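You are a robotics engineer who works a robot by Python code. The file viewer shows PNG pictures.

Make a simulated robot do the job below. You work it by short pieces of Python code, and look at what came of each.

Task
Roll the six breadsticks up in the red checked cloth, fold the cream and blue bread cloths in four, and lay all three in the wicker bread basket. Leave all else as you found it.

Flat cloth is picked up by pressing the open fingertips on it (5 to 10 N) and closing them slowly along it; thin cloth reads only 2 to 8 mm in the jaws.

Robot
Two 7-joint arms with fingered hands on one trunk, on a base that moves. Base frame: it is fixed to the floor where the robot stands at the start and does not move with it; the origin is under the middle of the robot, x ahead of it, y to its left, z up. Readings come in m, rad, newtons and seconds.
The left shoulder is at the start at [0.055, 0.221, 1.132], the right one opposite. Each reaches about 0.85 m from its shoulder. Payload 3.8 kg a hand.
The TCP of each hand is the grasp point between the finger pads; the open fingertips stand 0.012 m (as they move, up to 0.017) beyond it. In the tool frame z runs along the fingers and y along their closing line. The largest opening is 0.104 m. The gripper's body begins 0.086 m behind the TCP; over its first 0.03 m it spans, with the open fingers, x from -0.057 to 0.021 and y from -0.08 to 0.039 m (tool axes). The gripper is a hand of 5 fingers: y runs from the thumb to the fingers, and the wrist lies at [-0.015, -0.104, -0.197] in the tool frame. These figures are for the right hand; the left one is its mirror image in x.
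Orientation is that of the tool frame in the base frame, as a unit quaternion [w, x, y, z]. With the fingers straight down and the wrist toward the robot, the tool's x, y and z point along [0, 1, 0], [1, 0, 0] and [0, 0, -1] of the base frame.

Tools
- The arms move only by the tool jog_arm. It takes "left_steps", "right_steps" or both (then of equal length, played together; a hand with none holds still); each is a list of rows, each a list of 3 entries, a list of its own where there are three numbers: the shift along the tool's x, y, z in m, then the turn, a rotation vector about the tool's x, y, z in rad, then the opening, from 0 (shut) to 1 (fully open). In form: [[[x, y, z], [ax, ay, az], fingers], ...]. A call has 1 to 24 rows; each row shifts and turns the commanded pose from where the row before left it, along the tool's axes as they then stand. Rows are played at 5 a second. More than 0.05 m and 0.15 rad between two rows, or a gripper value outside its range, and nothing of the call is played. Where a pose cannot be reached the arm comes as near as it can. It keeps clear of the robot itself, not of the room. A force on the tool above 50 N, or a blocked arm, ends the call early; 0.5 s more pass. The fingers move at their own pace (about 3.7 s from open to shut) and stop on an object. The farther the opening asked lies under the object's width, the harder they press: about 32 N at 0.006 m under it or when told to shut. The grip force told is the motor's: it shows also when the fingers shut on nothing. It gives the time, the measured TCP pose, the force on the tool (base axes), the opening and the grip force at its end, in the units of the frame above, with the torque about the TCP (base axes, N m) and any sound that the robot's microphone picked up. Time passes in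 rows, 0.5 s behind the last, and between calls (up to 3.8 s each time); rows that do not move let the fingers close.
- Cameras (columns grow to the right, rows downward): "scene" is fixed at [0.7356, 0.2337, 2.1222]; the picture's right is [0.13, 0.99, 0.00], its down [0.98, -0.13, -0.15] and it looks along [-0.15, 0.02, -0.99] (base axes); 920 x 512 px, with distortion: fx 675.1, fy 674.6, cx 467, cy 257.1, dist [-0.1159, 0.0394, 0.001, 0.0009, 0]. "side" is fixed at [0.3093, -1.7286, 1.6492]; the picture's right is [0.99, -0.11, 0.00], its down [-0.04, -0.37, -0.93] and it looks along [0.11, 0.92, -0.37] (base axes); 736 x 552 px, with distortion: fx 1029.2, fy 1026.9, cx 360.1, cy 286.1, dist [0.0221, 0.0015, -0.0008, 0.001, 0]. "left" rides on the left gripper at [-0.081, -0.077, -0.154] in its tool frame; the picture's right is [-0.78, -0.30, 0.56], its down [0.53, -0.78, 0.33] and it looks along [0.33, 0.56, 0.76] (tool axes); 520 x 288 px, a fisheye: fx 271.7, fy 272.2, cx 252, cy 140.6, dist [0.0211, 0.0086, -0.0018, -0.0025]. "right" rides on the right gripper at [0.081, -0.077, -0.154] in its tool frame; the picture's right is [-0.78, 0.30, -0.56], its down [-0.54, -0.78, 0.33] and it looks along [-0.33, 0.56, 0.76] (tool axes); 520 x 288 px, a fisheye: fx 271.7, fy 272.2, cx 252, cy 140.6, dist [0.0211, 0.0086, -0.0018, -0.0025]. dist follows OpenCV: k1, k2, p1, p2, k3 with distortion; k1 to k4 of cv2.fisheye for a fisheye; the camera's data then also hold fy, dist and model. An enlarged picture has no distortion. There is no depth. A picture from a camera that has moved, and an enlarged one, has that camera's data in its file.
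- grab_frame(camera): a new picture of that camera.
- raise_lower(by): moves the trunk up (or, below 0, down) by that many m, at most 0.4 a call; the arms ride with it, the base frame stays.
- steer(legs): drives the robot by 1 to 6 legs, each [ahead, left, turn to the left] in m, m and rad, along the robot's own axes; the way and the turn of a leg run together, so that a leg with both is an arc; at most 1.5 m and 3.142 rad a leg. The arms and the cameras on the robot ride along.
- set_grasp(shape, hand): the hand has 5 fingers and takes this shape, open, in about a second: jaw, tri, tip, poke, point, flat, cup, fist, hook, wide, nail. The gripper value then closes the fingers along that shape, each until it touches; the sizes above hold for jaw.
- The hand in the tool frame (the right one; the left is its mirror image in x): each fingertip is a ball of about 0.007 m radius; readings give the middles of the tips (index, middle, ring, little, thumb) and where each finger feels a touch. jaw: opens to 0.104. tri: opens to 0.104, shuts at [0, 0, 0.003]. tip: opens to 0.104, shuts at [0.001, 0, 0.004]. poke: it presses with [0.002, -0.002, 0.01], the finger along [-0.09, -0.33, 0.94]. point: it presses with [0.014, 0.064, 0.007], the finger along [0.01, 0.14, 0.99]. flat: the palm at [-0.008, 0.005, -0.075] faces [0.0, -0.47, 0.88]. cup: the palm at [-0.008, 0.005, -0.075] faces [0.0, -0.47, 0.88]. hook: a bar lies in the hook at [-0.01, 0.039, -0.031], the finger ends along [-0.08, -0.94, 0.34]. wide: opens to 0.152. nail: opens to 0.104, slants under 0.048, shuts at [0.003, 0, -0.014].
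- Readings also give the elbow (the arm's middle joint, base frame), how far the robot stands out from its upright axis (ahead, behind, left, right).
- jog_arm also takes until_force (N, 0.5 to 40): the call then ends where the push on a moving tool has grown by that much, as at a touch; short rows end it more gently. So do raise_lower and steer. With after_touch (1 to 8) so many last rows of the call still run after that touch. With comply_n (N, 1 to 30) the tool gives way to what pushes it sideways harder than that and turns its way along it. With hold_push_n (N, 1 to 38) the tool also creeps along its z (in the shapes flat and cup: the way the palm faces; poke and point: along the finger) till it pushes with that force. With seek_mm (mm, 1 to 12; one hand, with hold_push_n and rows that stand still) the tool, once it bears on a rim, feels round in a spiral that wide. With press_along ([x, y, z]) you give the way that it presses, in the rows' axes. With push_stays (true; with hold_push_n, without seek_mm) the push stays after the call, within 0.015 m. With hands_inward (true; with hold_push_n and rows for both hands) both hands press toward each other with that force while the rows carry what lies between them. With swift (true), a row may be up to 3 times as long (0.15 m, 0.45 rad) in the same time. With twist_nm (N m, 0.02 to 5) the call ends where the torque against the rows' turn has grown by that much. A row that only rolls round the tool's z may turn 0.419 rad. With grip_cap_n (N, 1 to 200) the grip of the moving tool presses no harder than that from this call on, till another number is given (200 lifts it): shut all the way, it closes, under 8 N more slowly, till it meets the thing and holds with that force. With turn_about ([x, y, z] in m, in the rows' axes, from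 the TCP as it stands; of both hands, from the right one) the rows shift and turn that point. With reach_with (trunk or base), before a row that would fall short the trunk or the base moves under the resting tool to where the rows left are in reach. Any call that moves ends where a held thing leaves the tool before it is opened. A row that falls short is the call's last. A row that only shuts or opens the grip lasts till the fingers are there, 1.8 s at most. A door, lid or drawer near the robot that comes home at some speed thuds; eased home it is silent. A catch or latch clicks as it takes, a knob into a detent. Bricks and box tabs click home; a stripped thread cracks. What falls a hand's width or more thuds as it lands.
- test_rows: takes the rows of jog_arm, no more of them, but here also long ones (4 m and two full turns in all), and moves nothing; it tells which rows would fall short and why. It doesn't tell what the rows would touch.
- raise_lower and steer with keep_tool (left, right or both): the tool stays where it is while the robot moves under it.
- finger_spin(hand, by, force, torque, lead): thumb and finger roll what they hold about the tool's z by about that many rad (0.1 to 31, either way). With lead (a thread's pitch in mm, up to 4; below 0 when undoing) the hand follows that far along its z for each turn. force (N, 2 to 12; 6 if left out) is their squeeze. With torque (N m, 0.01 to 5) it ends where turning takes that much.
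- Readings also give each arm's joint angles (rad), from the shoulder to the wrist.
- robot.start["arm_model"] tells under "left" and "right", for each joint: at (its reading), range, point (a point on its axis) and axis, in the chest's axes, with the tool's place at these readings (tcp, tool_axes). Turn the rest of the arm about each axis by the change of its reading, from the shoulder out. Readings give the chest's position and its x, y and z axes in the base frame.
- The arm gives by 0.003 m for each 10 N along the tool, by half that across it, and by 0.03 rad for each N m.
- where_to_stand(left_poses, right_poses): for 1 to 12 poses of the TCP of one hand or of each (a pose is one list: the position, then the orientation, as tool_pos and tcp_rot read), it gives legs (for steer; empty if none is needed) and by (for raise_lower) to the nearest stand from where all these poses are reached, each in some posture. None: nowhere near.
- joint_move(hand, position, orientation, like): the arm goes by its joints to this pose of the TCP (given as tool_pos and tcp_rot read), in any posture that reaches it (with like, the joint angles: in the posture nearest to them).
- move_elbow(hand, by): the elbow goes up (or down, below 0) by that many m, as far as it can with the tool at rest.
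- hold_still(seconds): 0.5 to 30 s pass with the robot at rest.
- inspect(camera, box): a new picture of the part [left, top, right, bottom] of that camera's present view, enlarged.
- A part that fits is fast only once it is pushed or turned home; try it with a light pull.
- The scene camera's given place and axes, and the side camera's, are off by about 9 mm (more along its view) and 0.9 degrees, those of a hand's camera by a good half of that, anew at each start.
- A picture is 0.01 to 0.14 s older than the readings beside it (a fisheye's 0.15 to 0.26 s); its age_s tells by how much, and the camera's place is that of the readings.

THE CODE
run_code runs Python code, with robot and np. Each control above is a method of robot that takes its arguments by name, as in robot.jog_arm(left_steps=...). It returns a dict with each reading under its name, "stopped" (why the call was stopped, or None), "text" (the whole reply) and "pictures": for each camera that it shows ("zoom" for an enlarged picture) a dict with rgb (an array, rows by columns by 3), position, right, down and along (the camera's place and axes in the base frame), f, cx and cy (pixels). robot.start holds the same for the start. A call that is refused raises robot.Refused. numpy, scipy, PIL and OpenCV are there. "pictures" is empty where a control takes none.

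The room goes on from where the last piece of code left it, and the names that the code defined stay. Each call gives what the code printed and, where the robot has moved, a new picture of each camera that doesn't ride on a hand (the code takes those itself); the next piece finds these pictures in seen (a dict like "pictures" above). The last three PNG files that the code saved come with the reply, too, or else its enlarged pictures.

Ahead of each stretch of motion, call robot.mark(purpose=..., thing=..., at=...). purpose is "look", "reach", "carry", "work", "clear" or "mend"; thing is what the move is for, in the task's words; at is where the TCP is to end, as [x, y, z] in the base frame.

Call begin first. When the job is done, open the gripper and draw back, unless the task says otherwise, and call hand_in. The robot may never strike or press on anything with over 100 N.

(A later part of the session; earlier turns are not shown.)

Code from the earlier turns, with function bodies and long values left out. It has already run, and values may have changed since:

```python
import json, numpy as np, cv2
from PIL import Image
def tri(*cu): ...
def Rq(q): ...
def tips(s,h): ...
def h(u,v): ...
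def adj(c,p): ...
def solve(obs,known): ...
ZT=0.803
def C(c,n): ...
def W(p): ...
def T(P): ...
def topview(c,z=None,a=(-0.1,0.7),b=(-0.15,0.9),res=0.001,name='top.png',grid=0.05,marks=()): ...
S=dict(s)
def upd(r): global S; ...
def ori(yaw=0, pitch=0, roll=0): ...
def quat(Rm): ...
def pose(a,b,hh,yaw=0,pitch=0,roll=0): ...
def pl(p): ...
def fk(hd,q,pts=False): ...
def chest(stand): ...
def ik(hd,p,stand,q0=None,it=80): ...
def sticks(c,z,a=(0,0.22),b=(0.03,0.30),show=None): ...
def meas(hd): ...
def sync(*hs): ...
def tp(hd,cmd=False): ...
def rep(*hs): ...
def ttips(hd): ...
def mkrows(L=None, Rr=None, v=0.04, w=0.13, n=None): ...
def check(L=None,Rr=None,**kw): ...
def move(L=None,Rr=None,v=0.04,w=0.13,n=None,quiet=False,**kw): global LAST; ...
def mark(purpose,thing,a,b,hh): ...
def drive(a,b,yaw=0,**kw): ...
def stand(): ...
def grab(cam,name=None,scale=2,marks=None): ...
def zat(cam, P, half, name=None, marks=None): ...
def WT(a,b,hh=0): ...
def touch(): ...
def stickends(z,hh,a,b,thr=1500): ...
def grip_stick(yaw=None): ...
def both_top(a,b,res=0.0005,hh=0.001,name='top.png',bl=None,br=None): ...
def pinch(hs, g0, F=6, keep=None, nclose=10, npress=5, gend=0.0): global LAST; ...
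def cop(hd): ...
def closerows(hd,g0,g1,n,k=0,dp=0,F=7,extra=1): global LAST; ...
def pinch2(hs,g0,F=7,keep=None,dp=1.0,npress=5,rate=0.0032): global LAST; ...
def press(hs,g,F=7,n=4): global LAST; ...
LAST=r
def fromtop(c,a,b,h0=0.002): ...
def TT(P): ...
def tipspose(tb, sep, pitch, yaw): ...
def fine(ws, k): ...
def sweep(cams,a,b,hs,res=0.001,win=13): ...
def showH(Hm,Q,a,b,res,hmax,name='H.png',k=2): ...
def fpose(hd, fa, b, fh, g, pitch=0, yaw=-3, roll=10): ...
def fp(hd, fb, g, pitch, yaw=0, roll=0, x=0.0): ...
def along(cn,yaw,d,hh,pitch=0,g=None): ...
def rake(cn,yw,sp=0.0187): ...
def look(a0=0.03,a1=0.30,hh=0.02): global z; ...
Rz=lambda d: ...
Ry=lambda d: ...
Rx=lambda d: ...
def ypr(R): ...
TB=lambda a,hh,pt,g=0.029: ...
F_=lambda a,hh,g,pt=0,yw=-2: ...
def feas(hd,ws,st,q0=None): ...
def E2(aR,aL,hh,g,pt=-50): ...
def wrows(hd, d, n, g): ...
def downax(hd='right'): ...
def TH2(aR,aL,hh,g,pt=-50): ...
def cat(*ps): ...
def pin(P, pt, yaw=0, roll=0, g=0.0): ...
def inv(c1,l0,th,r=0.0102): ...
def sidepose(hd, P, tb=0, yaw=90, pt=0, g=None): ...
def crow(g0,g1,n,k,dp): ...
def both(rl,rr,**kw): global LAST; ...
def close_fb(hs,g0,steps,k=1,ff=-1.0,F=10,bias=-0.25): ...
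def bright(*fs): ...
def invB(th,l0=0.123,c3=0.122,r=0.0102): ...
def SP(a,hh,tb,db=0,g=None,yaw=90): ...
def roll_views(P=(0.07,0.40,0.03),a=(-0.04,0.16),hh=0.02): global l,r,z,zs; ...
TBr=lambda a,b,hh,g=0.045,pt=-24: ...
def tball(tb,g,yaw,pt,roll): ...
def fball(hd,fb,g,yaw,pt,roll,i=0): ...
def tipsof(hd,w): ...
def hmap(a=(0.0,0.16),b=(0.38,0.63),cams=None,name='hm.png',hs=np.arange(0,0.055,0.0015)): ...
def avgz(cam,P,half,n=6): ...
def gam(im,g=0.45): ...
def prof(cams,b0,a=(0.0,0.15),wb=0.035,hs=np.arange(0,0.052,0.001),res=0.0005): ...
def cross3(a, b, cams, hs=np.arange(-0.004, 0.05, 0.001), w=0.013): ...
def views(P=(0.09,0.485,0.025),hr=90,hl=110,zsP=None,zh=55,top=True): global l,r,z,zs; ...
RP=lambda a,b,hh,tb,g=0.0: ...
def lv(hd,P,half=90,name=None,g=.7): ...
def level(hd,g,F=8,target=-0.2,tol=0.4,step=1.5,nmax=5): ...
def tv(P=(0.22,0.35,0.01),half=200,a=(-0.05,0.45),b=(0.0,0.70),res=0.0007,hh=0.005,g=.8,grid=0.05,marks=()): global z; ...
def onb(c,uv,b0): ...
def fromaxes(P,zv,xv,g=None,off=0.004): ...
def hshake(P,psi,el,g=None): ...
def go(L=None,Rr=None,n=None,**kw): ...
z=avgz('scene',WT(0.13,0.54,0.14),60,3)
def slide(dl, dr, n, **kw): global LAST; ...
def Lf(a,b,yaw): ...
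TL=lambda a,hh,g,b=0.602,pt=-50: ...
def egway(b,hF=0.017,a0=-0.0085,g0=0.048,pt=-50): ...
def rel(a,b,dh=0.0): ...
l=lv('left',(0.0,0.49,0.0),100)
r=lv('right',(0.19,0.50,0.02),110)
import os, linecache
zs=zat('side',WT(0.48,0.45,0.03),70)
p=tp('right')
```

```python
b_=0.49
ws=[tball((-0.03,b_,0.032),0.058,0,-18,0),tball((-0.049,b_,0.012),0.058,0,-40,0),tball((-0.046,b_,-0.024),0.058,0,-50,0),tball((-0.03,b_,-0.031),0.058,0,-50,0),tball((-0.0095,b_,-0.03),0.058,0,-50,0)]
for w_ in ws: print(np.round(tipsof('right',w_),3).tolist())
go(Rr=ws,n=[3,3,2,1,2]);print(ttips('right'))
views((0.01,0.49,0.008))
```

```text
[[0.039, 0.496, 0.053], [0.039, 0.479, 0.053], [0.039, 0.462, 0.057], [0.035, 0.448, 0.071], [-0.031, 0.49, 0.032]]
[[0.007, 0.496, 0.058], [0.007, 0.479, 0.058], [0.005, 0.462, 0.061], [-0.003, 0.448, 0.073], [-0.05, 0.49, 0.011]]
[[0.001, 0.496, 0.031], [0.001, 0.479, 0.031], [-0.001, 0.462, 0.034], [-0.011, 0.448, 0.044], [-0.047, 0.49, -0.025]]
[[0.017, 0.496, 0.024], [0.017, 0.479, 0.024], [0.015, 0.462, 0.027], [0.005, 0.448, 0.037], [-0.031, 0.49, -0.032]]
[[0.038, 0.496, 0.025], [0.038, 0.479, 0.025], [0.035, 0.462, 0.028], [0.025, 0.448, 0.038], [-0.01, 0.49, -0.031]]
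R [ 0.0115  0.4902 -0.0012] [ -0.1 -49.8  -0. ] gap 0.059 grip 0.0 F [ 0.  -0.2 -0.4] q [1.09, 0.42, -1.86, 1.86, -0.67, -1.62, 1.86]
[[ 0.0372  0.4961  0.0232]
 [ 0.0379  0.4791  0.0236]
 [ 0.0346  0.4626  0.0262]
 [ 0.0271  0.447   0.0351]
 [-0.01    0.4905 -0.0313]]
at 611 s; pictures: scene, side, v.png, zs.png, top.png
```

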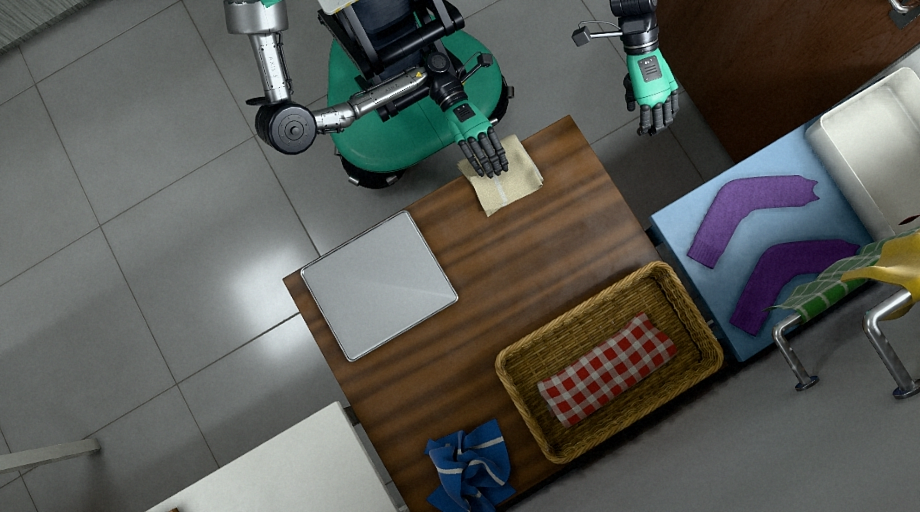

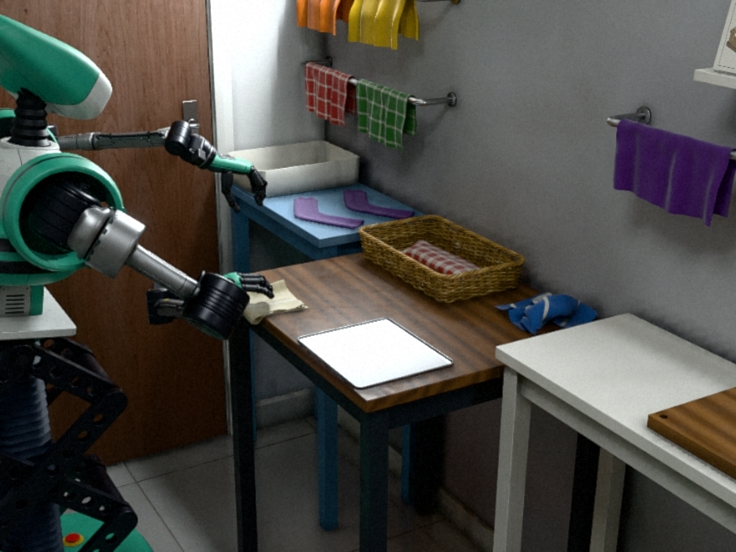

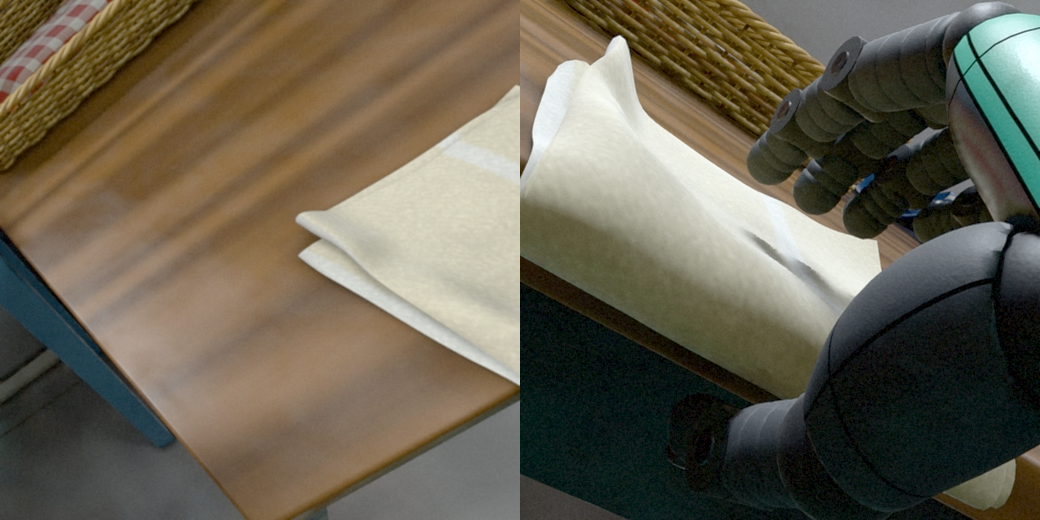

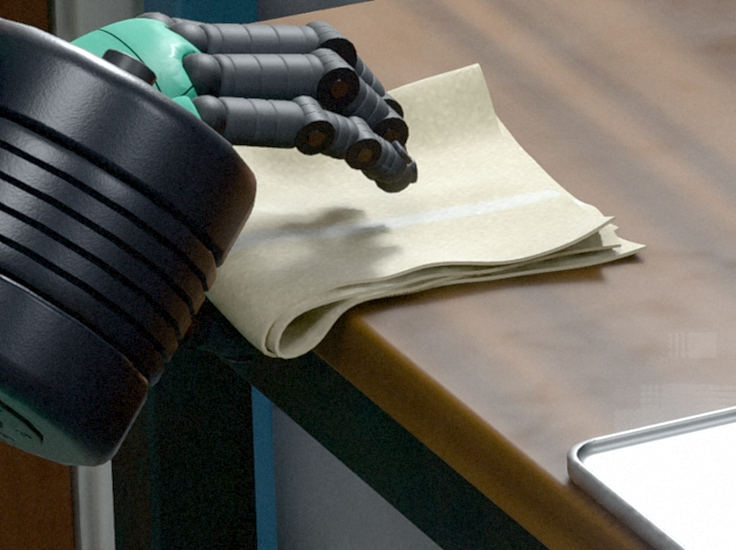

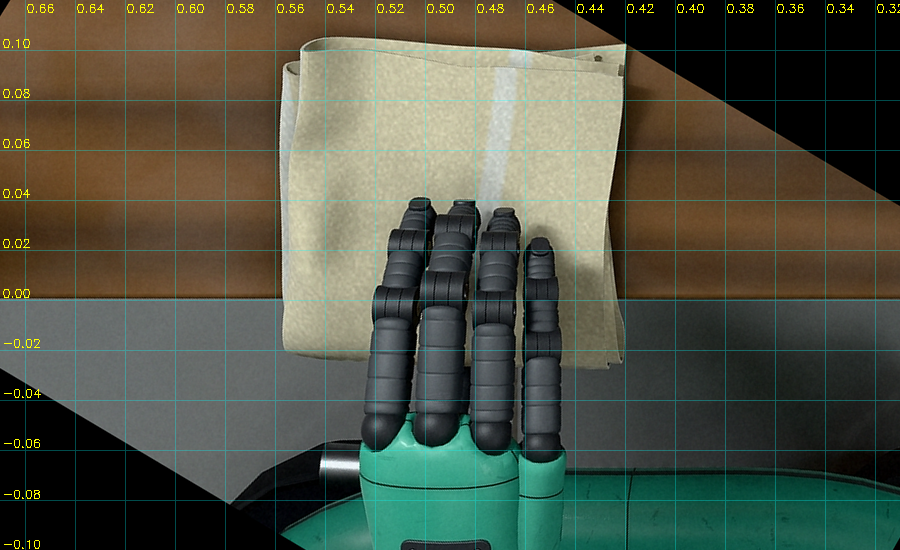

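```python
ws=egway(b_,hF=0.0235,a0=-0.0085,g0=0.058)
ws=ws[:-2]+[ws[-2][:6]+(0.0,)]
go(Rr=ws,n=[1]*(len(ws)-1)+[4],grip_cap_n=15);print(ttips('right'));touch()
views((0.01,0.49,0.008))
```

```text
R [-0.0046  0.4899  0.0182] [ -0.1 -49.8  -0. ] gap 0.0 grip 15.0 F [ 0.4 -0.4 -0.6] q [1.11, 0.44, -1.86, 1.95, -0.66, -1.68, 1.82]
[[ 0.0035  0.4966  0.0198]
 [ 0.0027  0.4788  0.0188]
 [-0.0055  0.4638  0.0182]
 [-0.0115  0.4467  0.028 ]
 [-0.0076  0.4904  0.0068]]
[]
at 615 s; pictures: scene, side, v.png, zs.png, top.png
```

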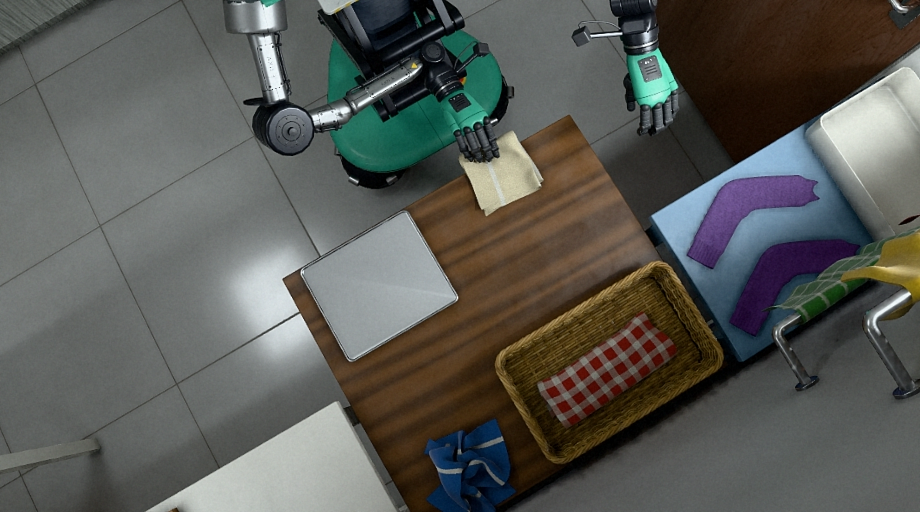

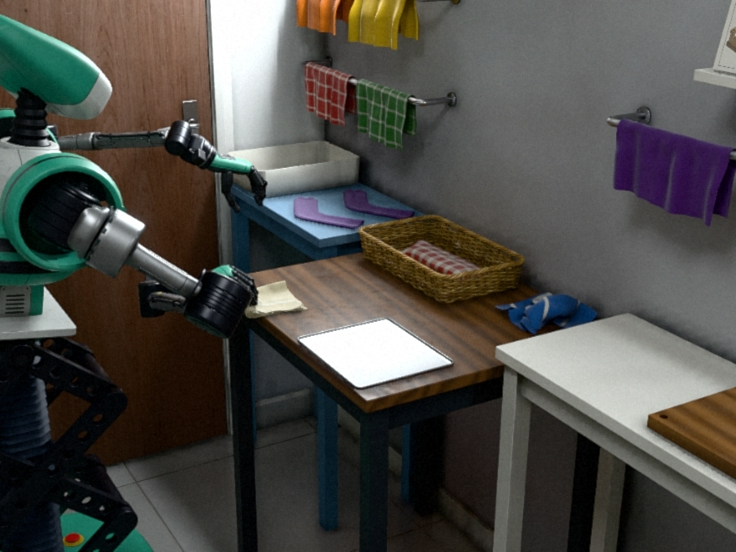

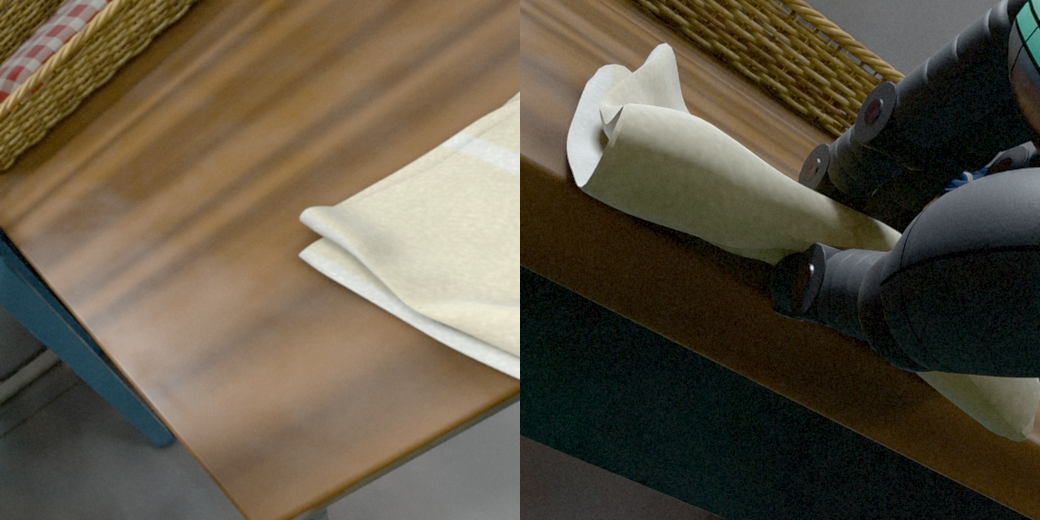

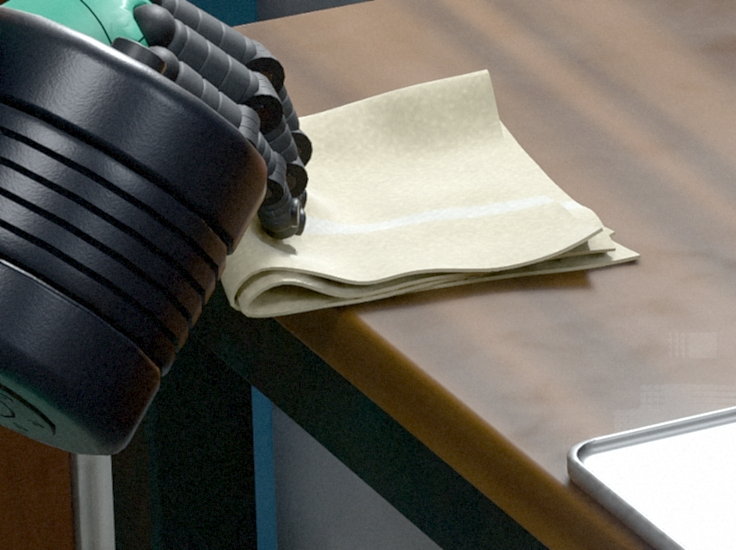

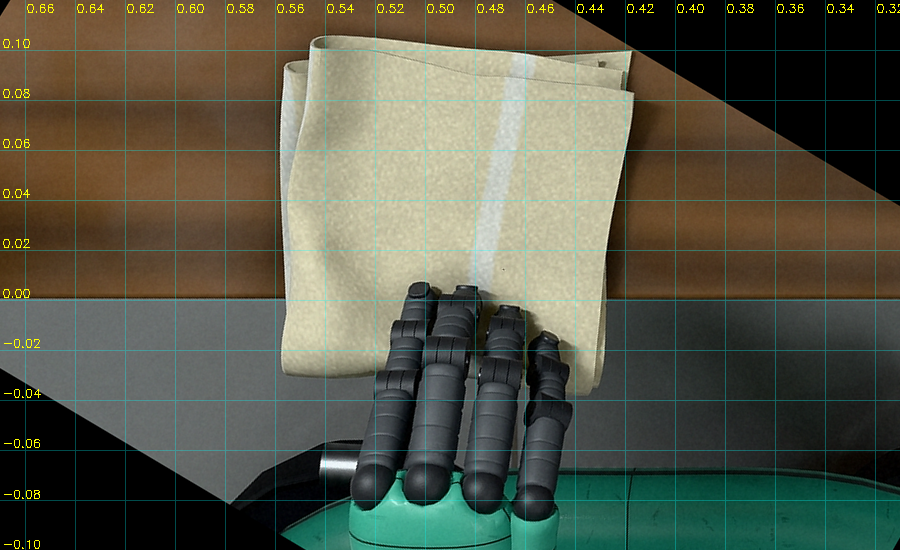

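```python
mark('carry','folded cream bread cloth',0.40,0.39,0.03)
go(Rr=[pin((0.004,0.488,0.045),-50),pin((0.035,0.485,0.095),-50),pin((0.10,0.475,0.155),-50),pin((0.15,0.465,0.185),-50)],n=[3,3,4,3])
p=tp('right');views((p[0]+0.03,p[1],p[2]-0.045),zh=75,hr=110,zsP=(p[0]+0.03,p[1],p[2]-0.045))
```

```text
R [0.1476 0.4645 0.1882] [  0.  -49.7   0.1] gap 0.0 grip 15.0 F [-0.  -0.5 -0.7] q [1.44, 0.54, -1.54, 1.88, -0.22, -1.34, 1.59]
at 618 s; pictures: scene, side, v.png, zs.png, top.png
```

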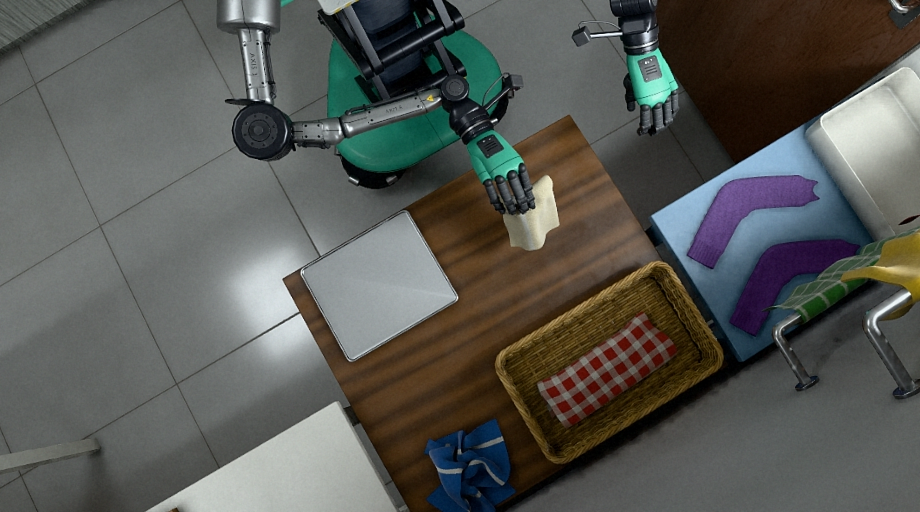

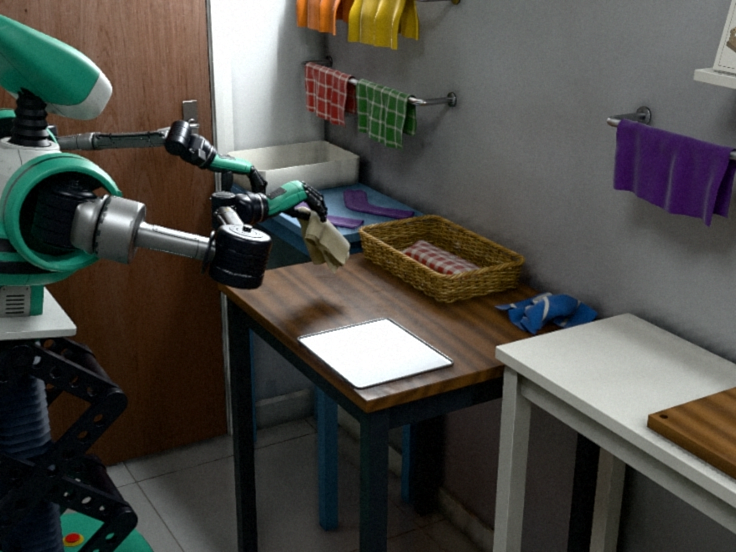

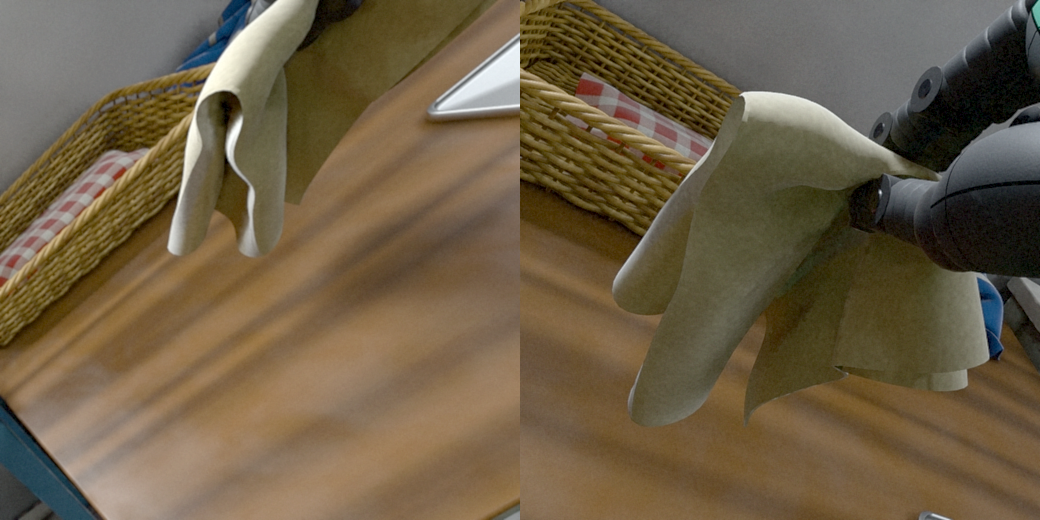

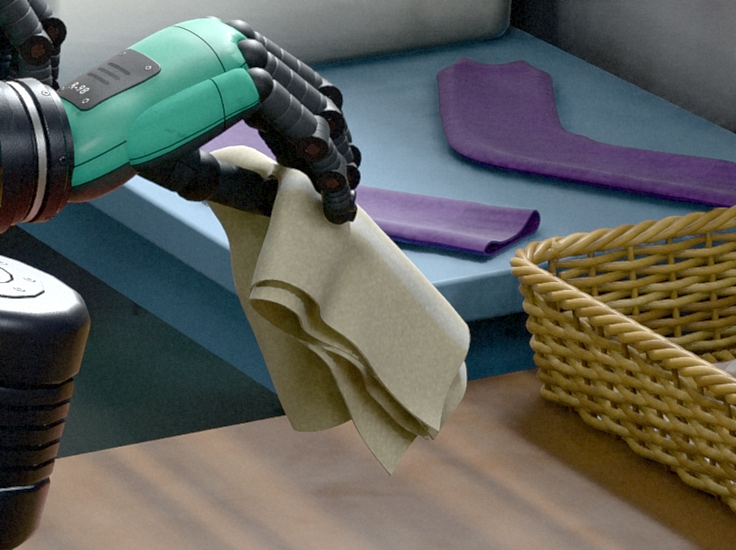

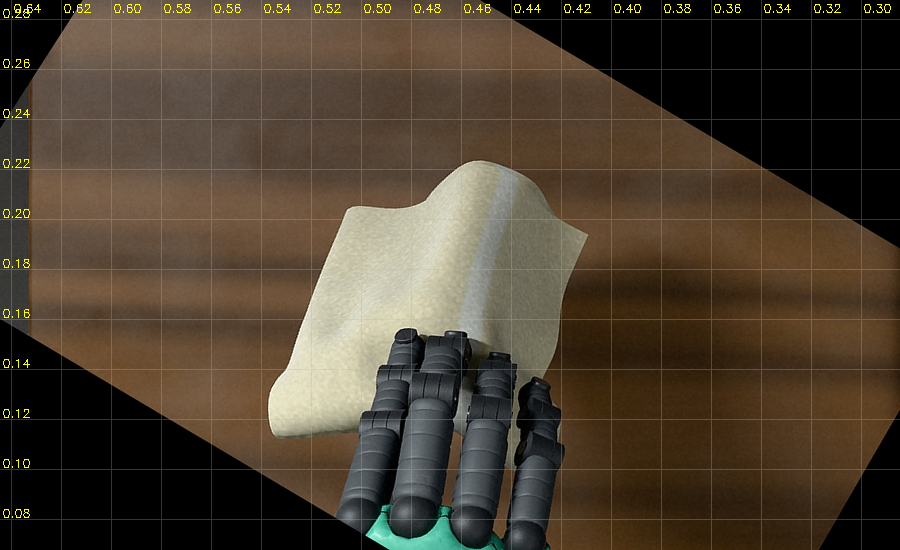

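```python
go(Rr=[pin((0.17,0.465,0.205),-50,4)],n=[2])
drive(-0.285,0.41,0);rep()
p=tp('right');views((p[0]+0.03,p[1],p[2]-0.06),zh=85,hr=120,zsP=(p[0]+0.04,p[1],p[2]-0.08))
```

```text
R [0.1682 0.4642 0.2071] [  3.9 -49.5   0. ] gap 0.0 grip 15.0 F [ 0.3 -0.6 -0.5] q [1.47, 0.56, -1.5, 1.84, -0.17, -1.21, 1.56]
stand [-0.2835  0.4059] 0.3 None
L [0.3034 0.6622 0.149 ] [ -9.9 -14.6   0. ] gap 0.038 grip 0.1 F [ 0.4  0.7 -0.1] q [1.27, 1.21, -1.1, 1.96, 0.91, -0.91, 0.7]
R [0.3609 0.3907 0.207 ] [  3.9 -49.5   0. ] gap 0.0 grip 15.2 F [ 0.1 -0.5 -0.7] q [1.47, 0.56, -1.5, 1.84, -0.17, -1.21, 1.56]
at 623 s; pictures: scene, side, v.png, zs.png, top.png
```

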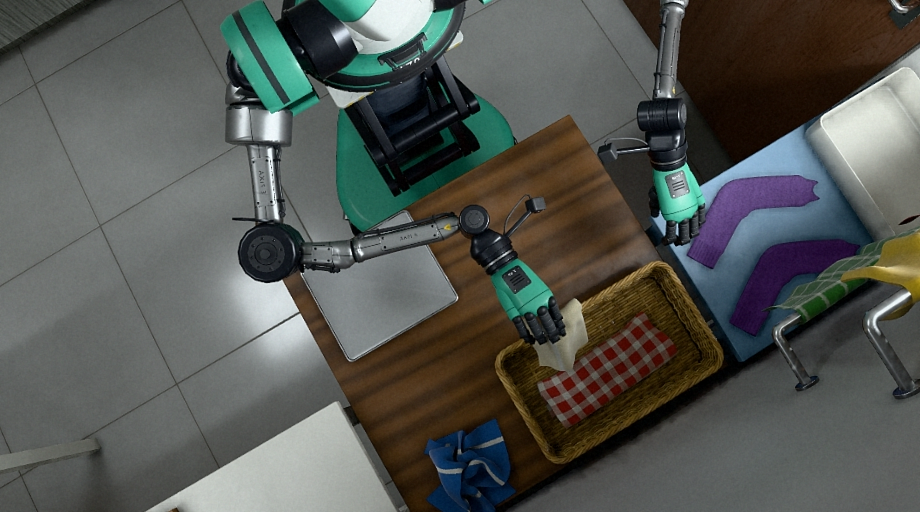

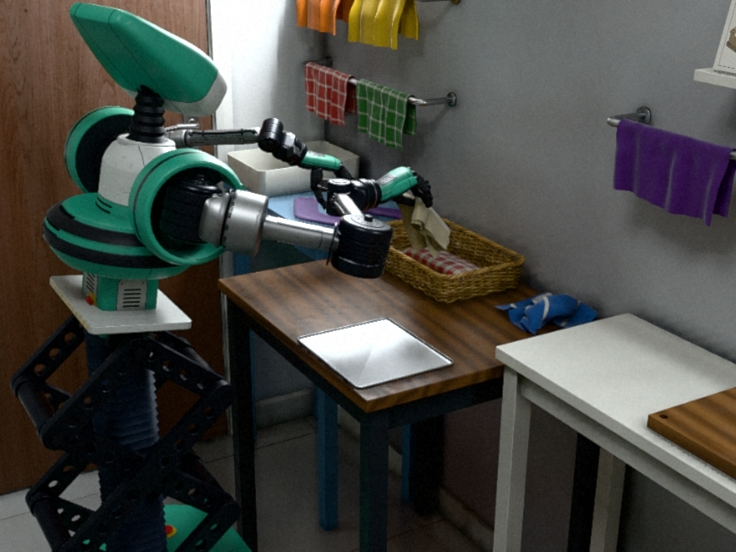

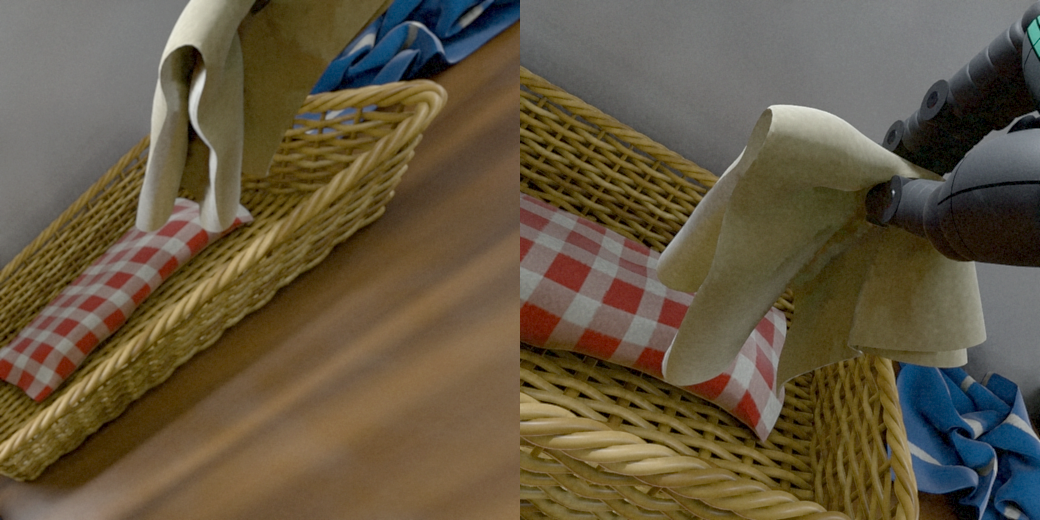

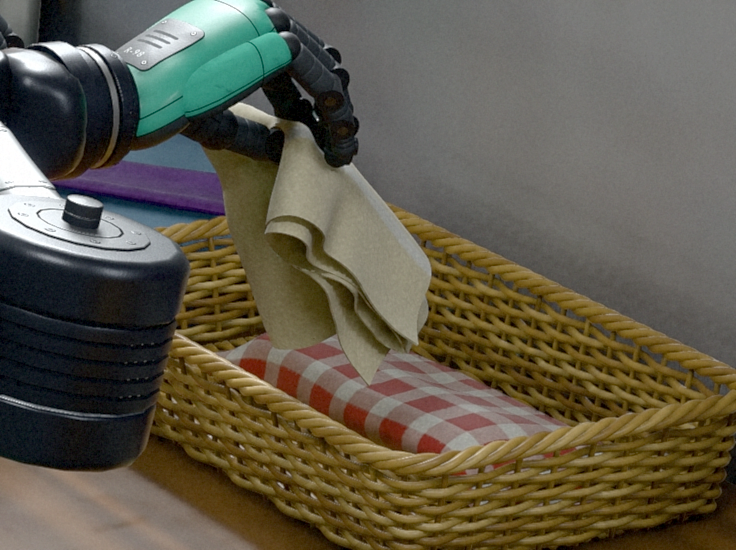

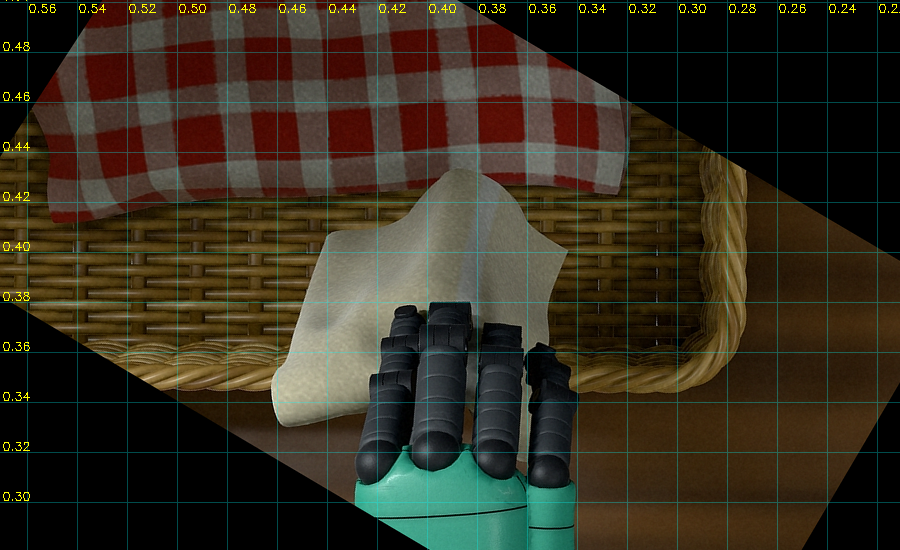

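```python
go(Rr=[pin((0.45,0.388,0.19),-50,4),pin((0.50,0.386,0.165),-50,4),pin((0.497,0.386,0.142),-50,4),pin((0.472,0.386,0.118),-46,4)],n=[3,3,2,3])
print(T(S['right_elbow']) if 'right_elbow' in S else [k for k in S if 'elb' in k])
views((0.48,0.39,0.07),zh=80,hr=120,zsP=(0.47,0.39,0.07))
```

```text
R [0.4687 0.3855 0.1225] [  4.  -46.3  -0.1] gap 0.0 grip 15.1 F [-0.2 -0.4 -0.6] q [1.41, 0.34, -1.53, 1.25, -0.25, -0.84, 1.67]
[0.0368 0.1157 1.0451]
at 626 s; pictures: scene, side, v.png, zs.png, top.png
```

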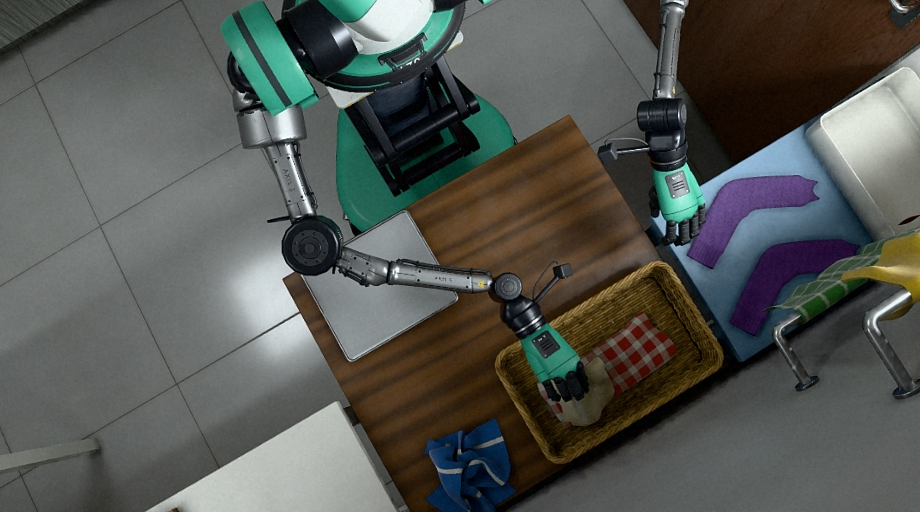

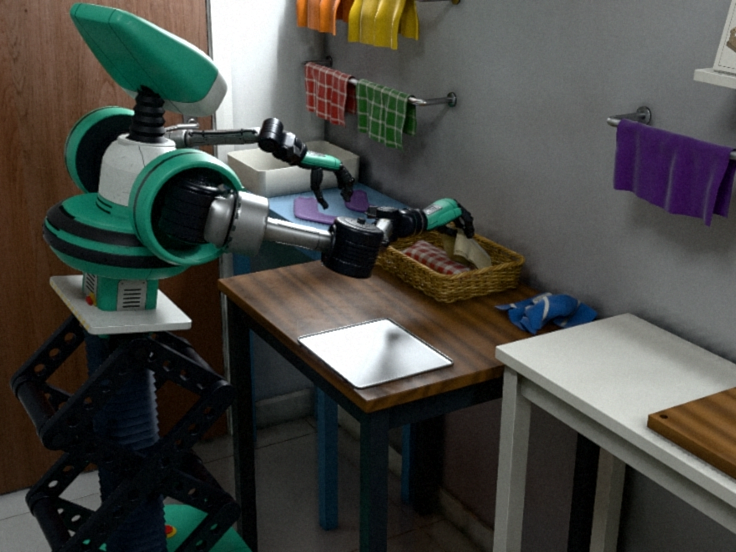

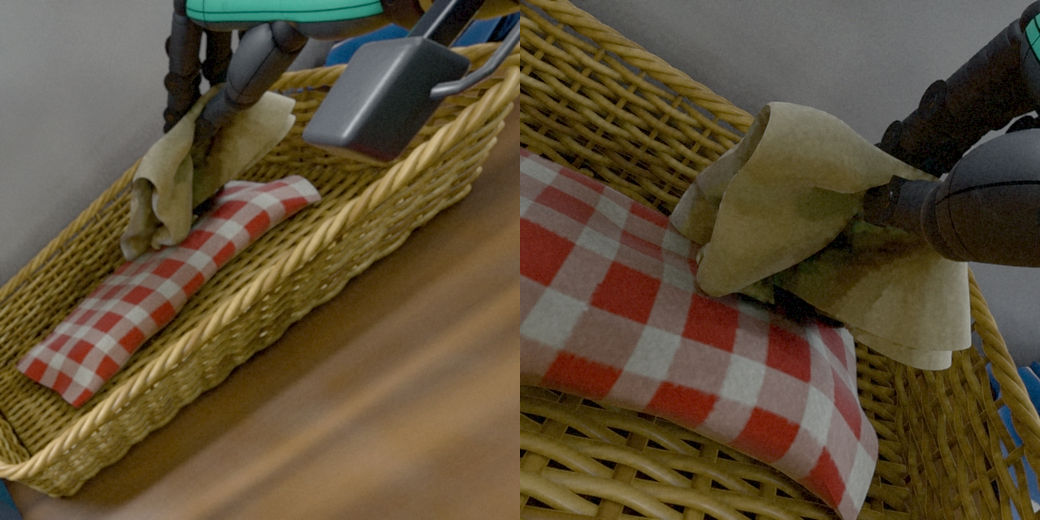

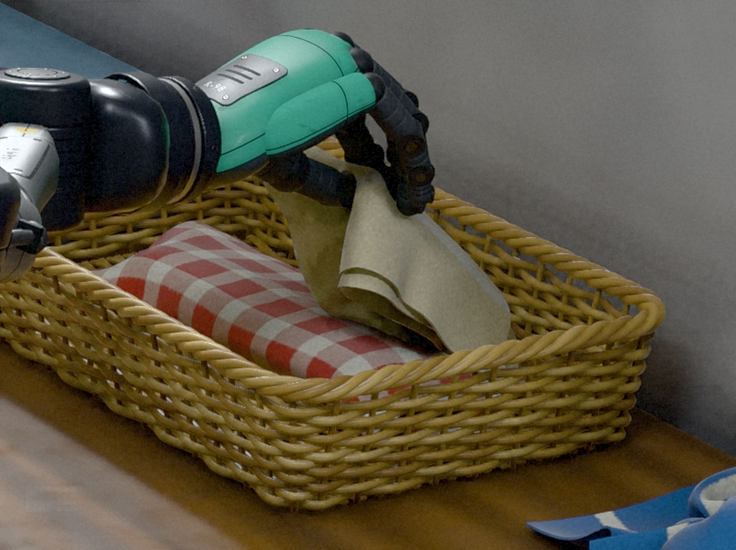

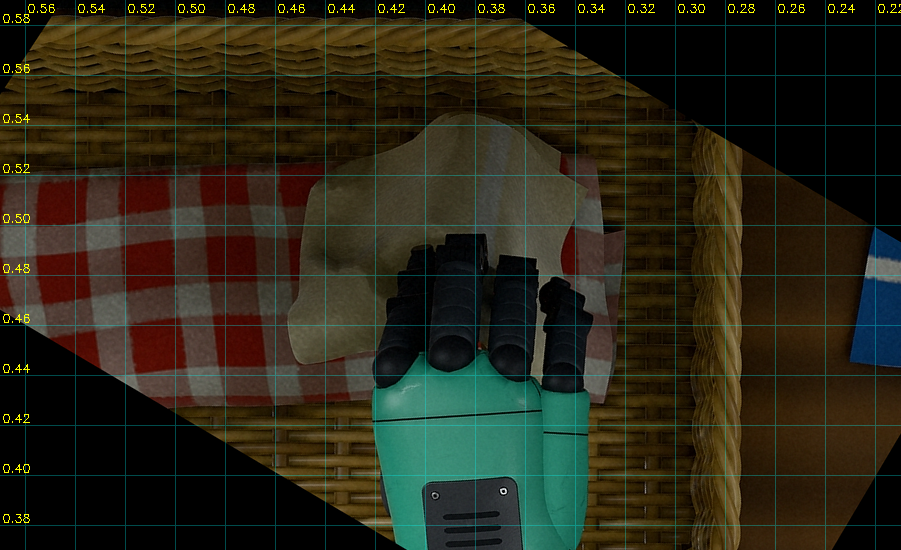

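```python
go(Rr=[pin((0.44,0.386,0.102),-38,4),pin((0.415,0.386,0.082),-22,4)],n=[3,3])
def bview(P=(0.45,0.39,0.04),hr=110,hl=90,zh=70,a=(0.33,0.60),b=(0.26,0.68),g=.55):
    global r,l,zs,z
    r=avgz('right',WT(*P),hr,3);l=avgz('left',WT(*P),hl,3)
    Image.fromarray(np.hstack([gam(l['rgb'],g),gam(r['rgb'],g)])).save('v.png')
    zs=avgz('side',WT(*P),zh,3);Image.fromarray(gam(zs['rgb'],.65)).save('zs.png')
    z=avgz('scene',WT((a[0]+a[1])/2,(b[0]+b[1])/2,P[2]),130,3);z['rgb']=gam(z['rgb'],g);topview(z,ZT+P[2],a,b,0.00045,'top.png',0.02)
bview((0.45,0.39,0.05))
```

```text
R [0.4133 0.386  0.0875] [  4.1 -22.3  -0. ] gap 0.0 grip 15.2 F [ 0.2 -0.3 -0.6] q [1.49, 0.39, -1.52, 1.38, 0.39, -0.97, 1.28]
at 627 s; pictures: scene, side, v.png, zs.png, top.png
```

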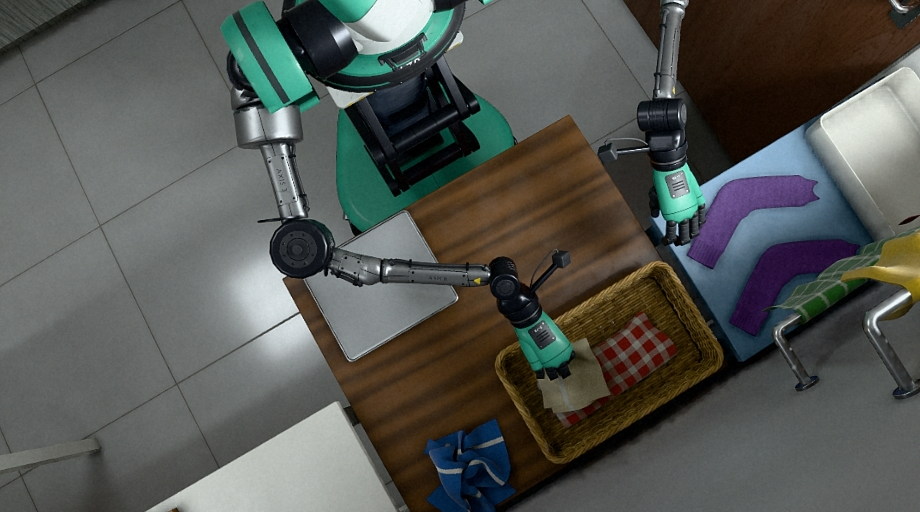

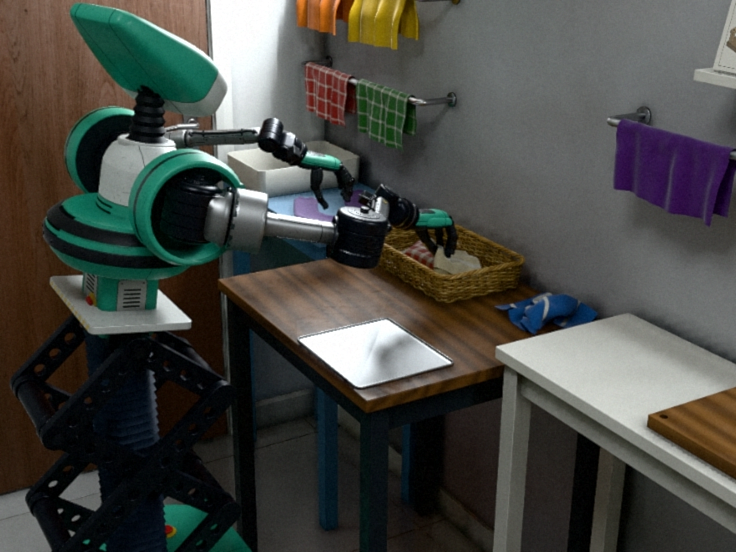

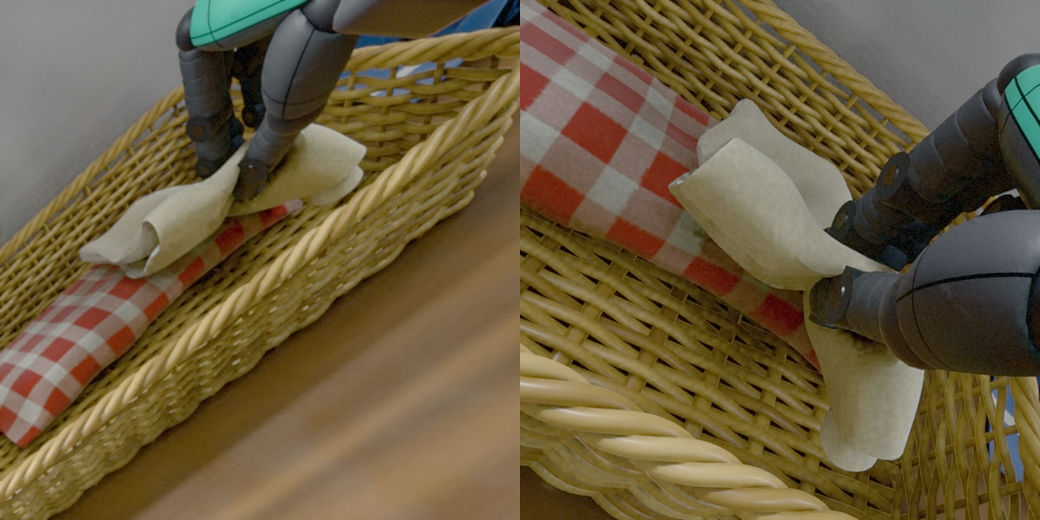

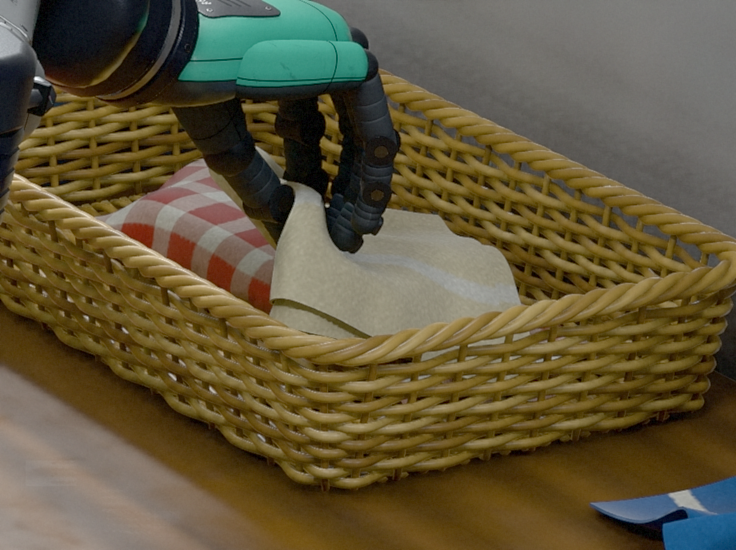

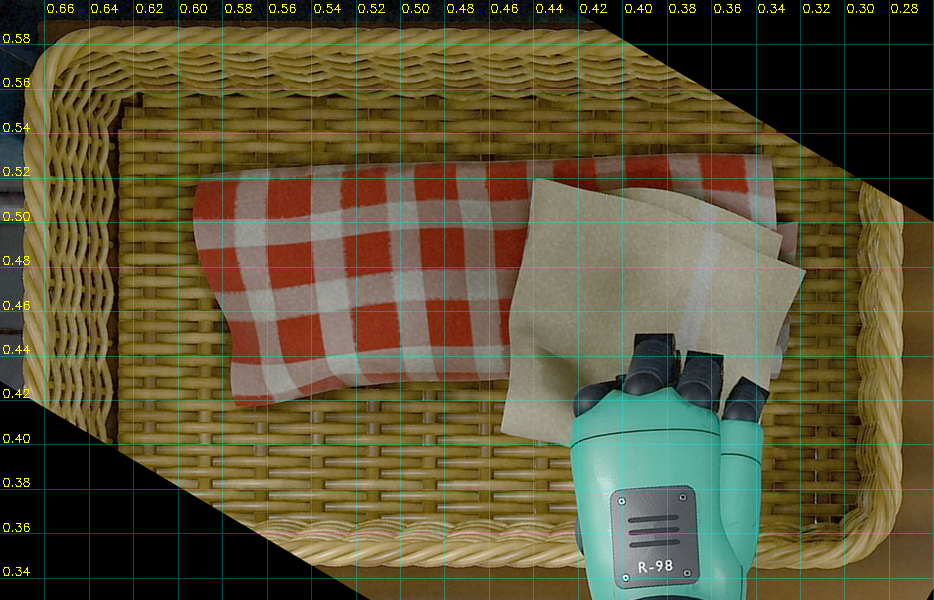

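```python
l=avgz('left',WT(0.455,0.42,0.05),45,6);Image.fromarray(gam(l['rgb'],.5)).resize((900,900),Image.LANCZOS).save('zl.png')
r=avgz('right',WT(0.45,0.42,0.05),65,6);Image.fromarray(gam(r['rgb'],.5)).resize((900,900),Image.LANCZOS).save('zr.png')
z=avgz('scene',WT(0.46,0.38,0.045),50,6);z['rgb']=gam(z['rgb'],.55);topview(z,ZT+0.045,(0.38,0.55),(0.29,0.48),0.0002,'top.png',0.02)
```

```text
at 627 s; pictures: zl.png, zr.png, top.png
```

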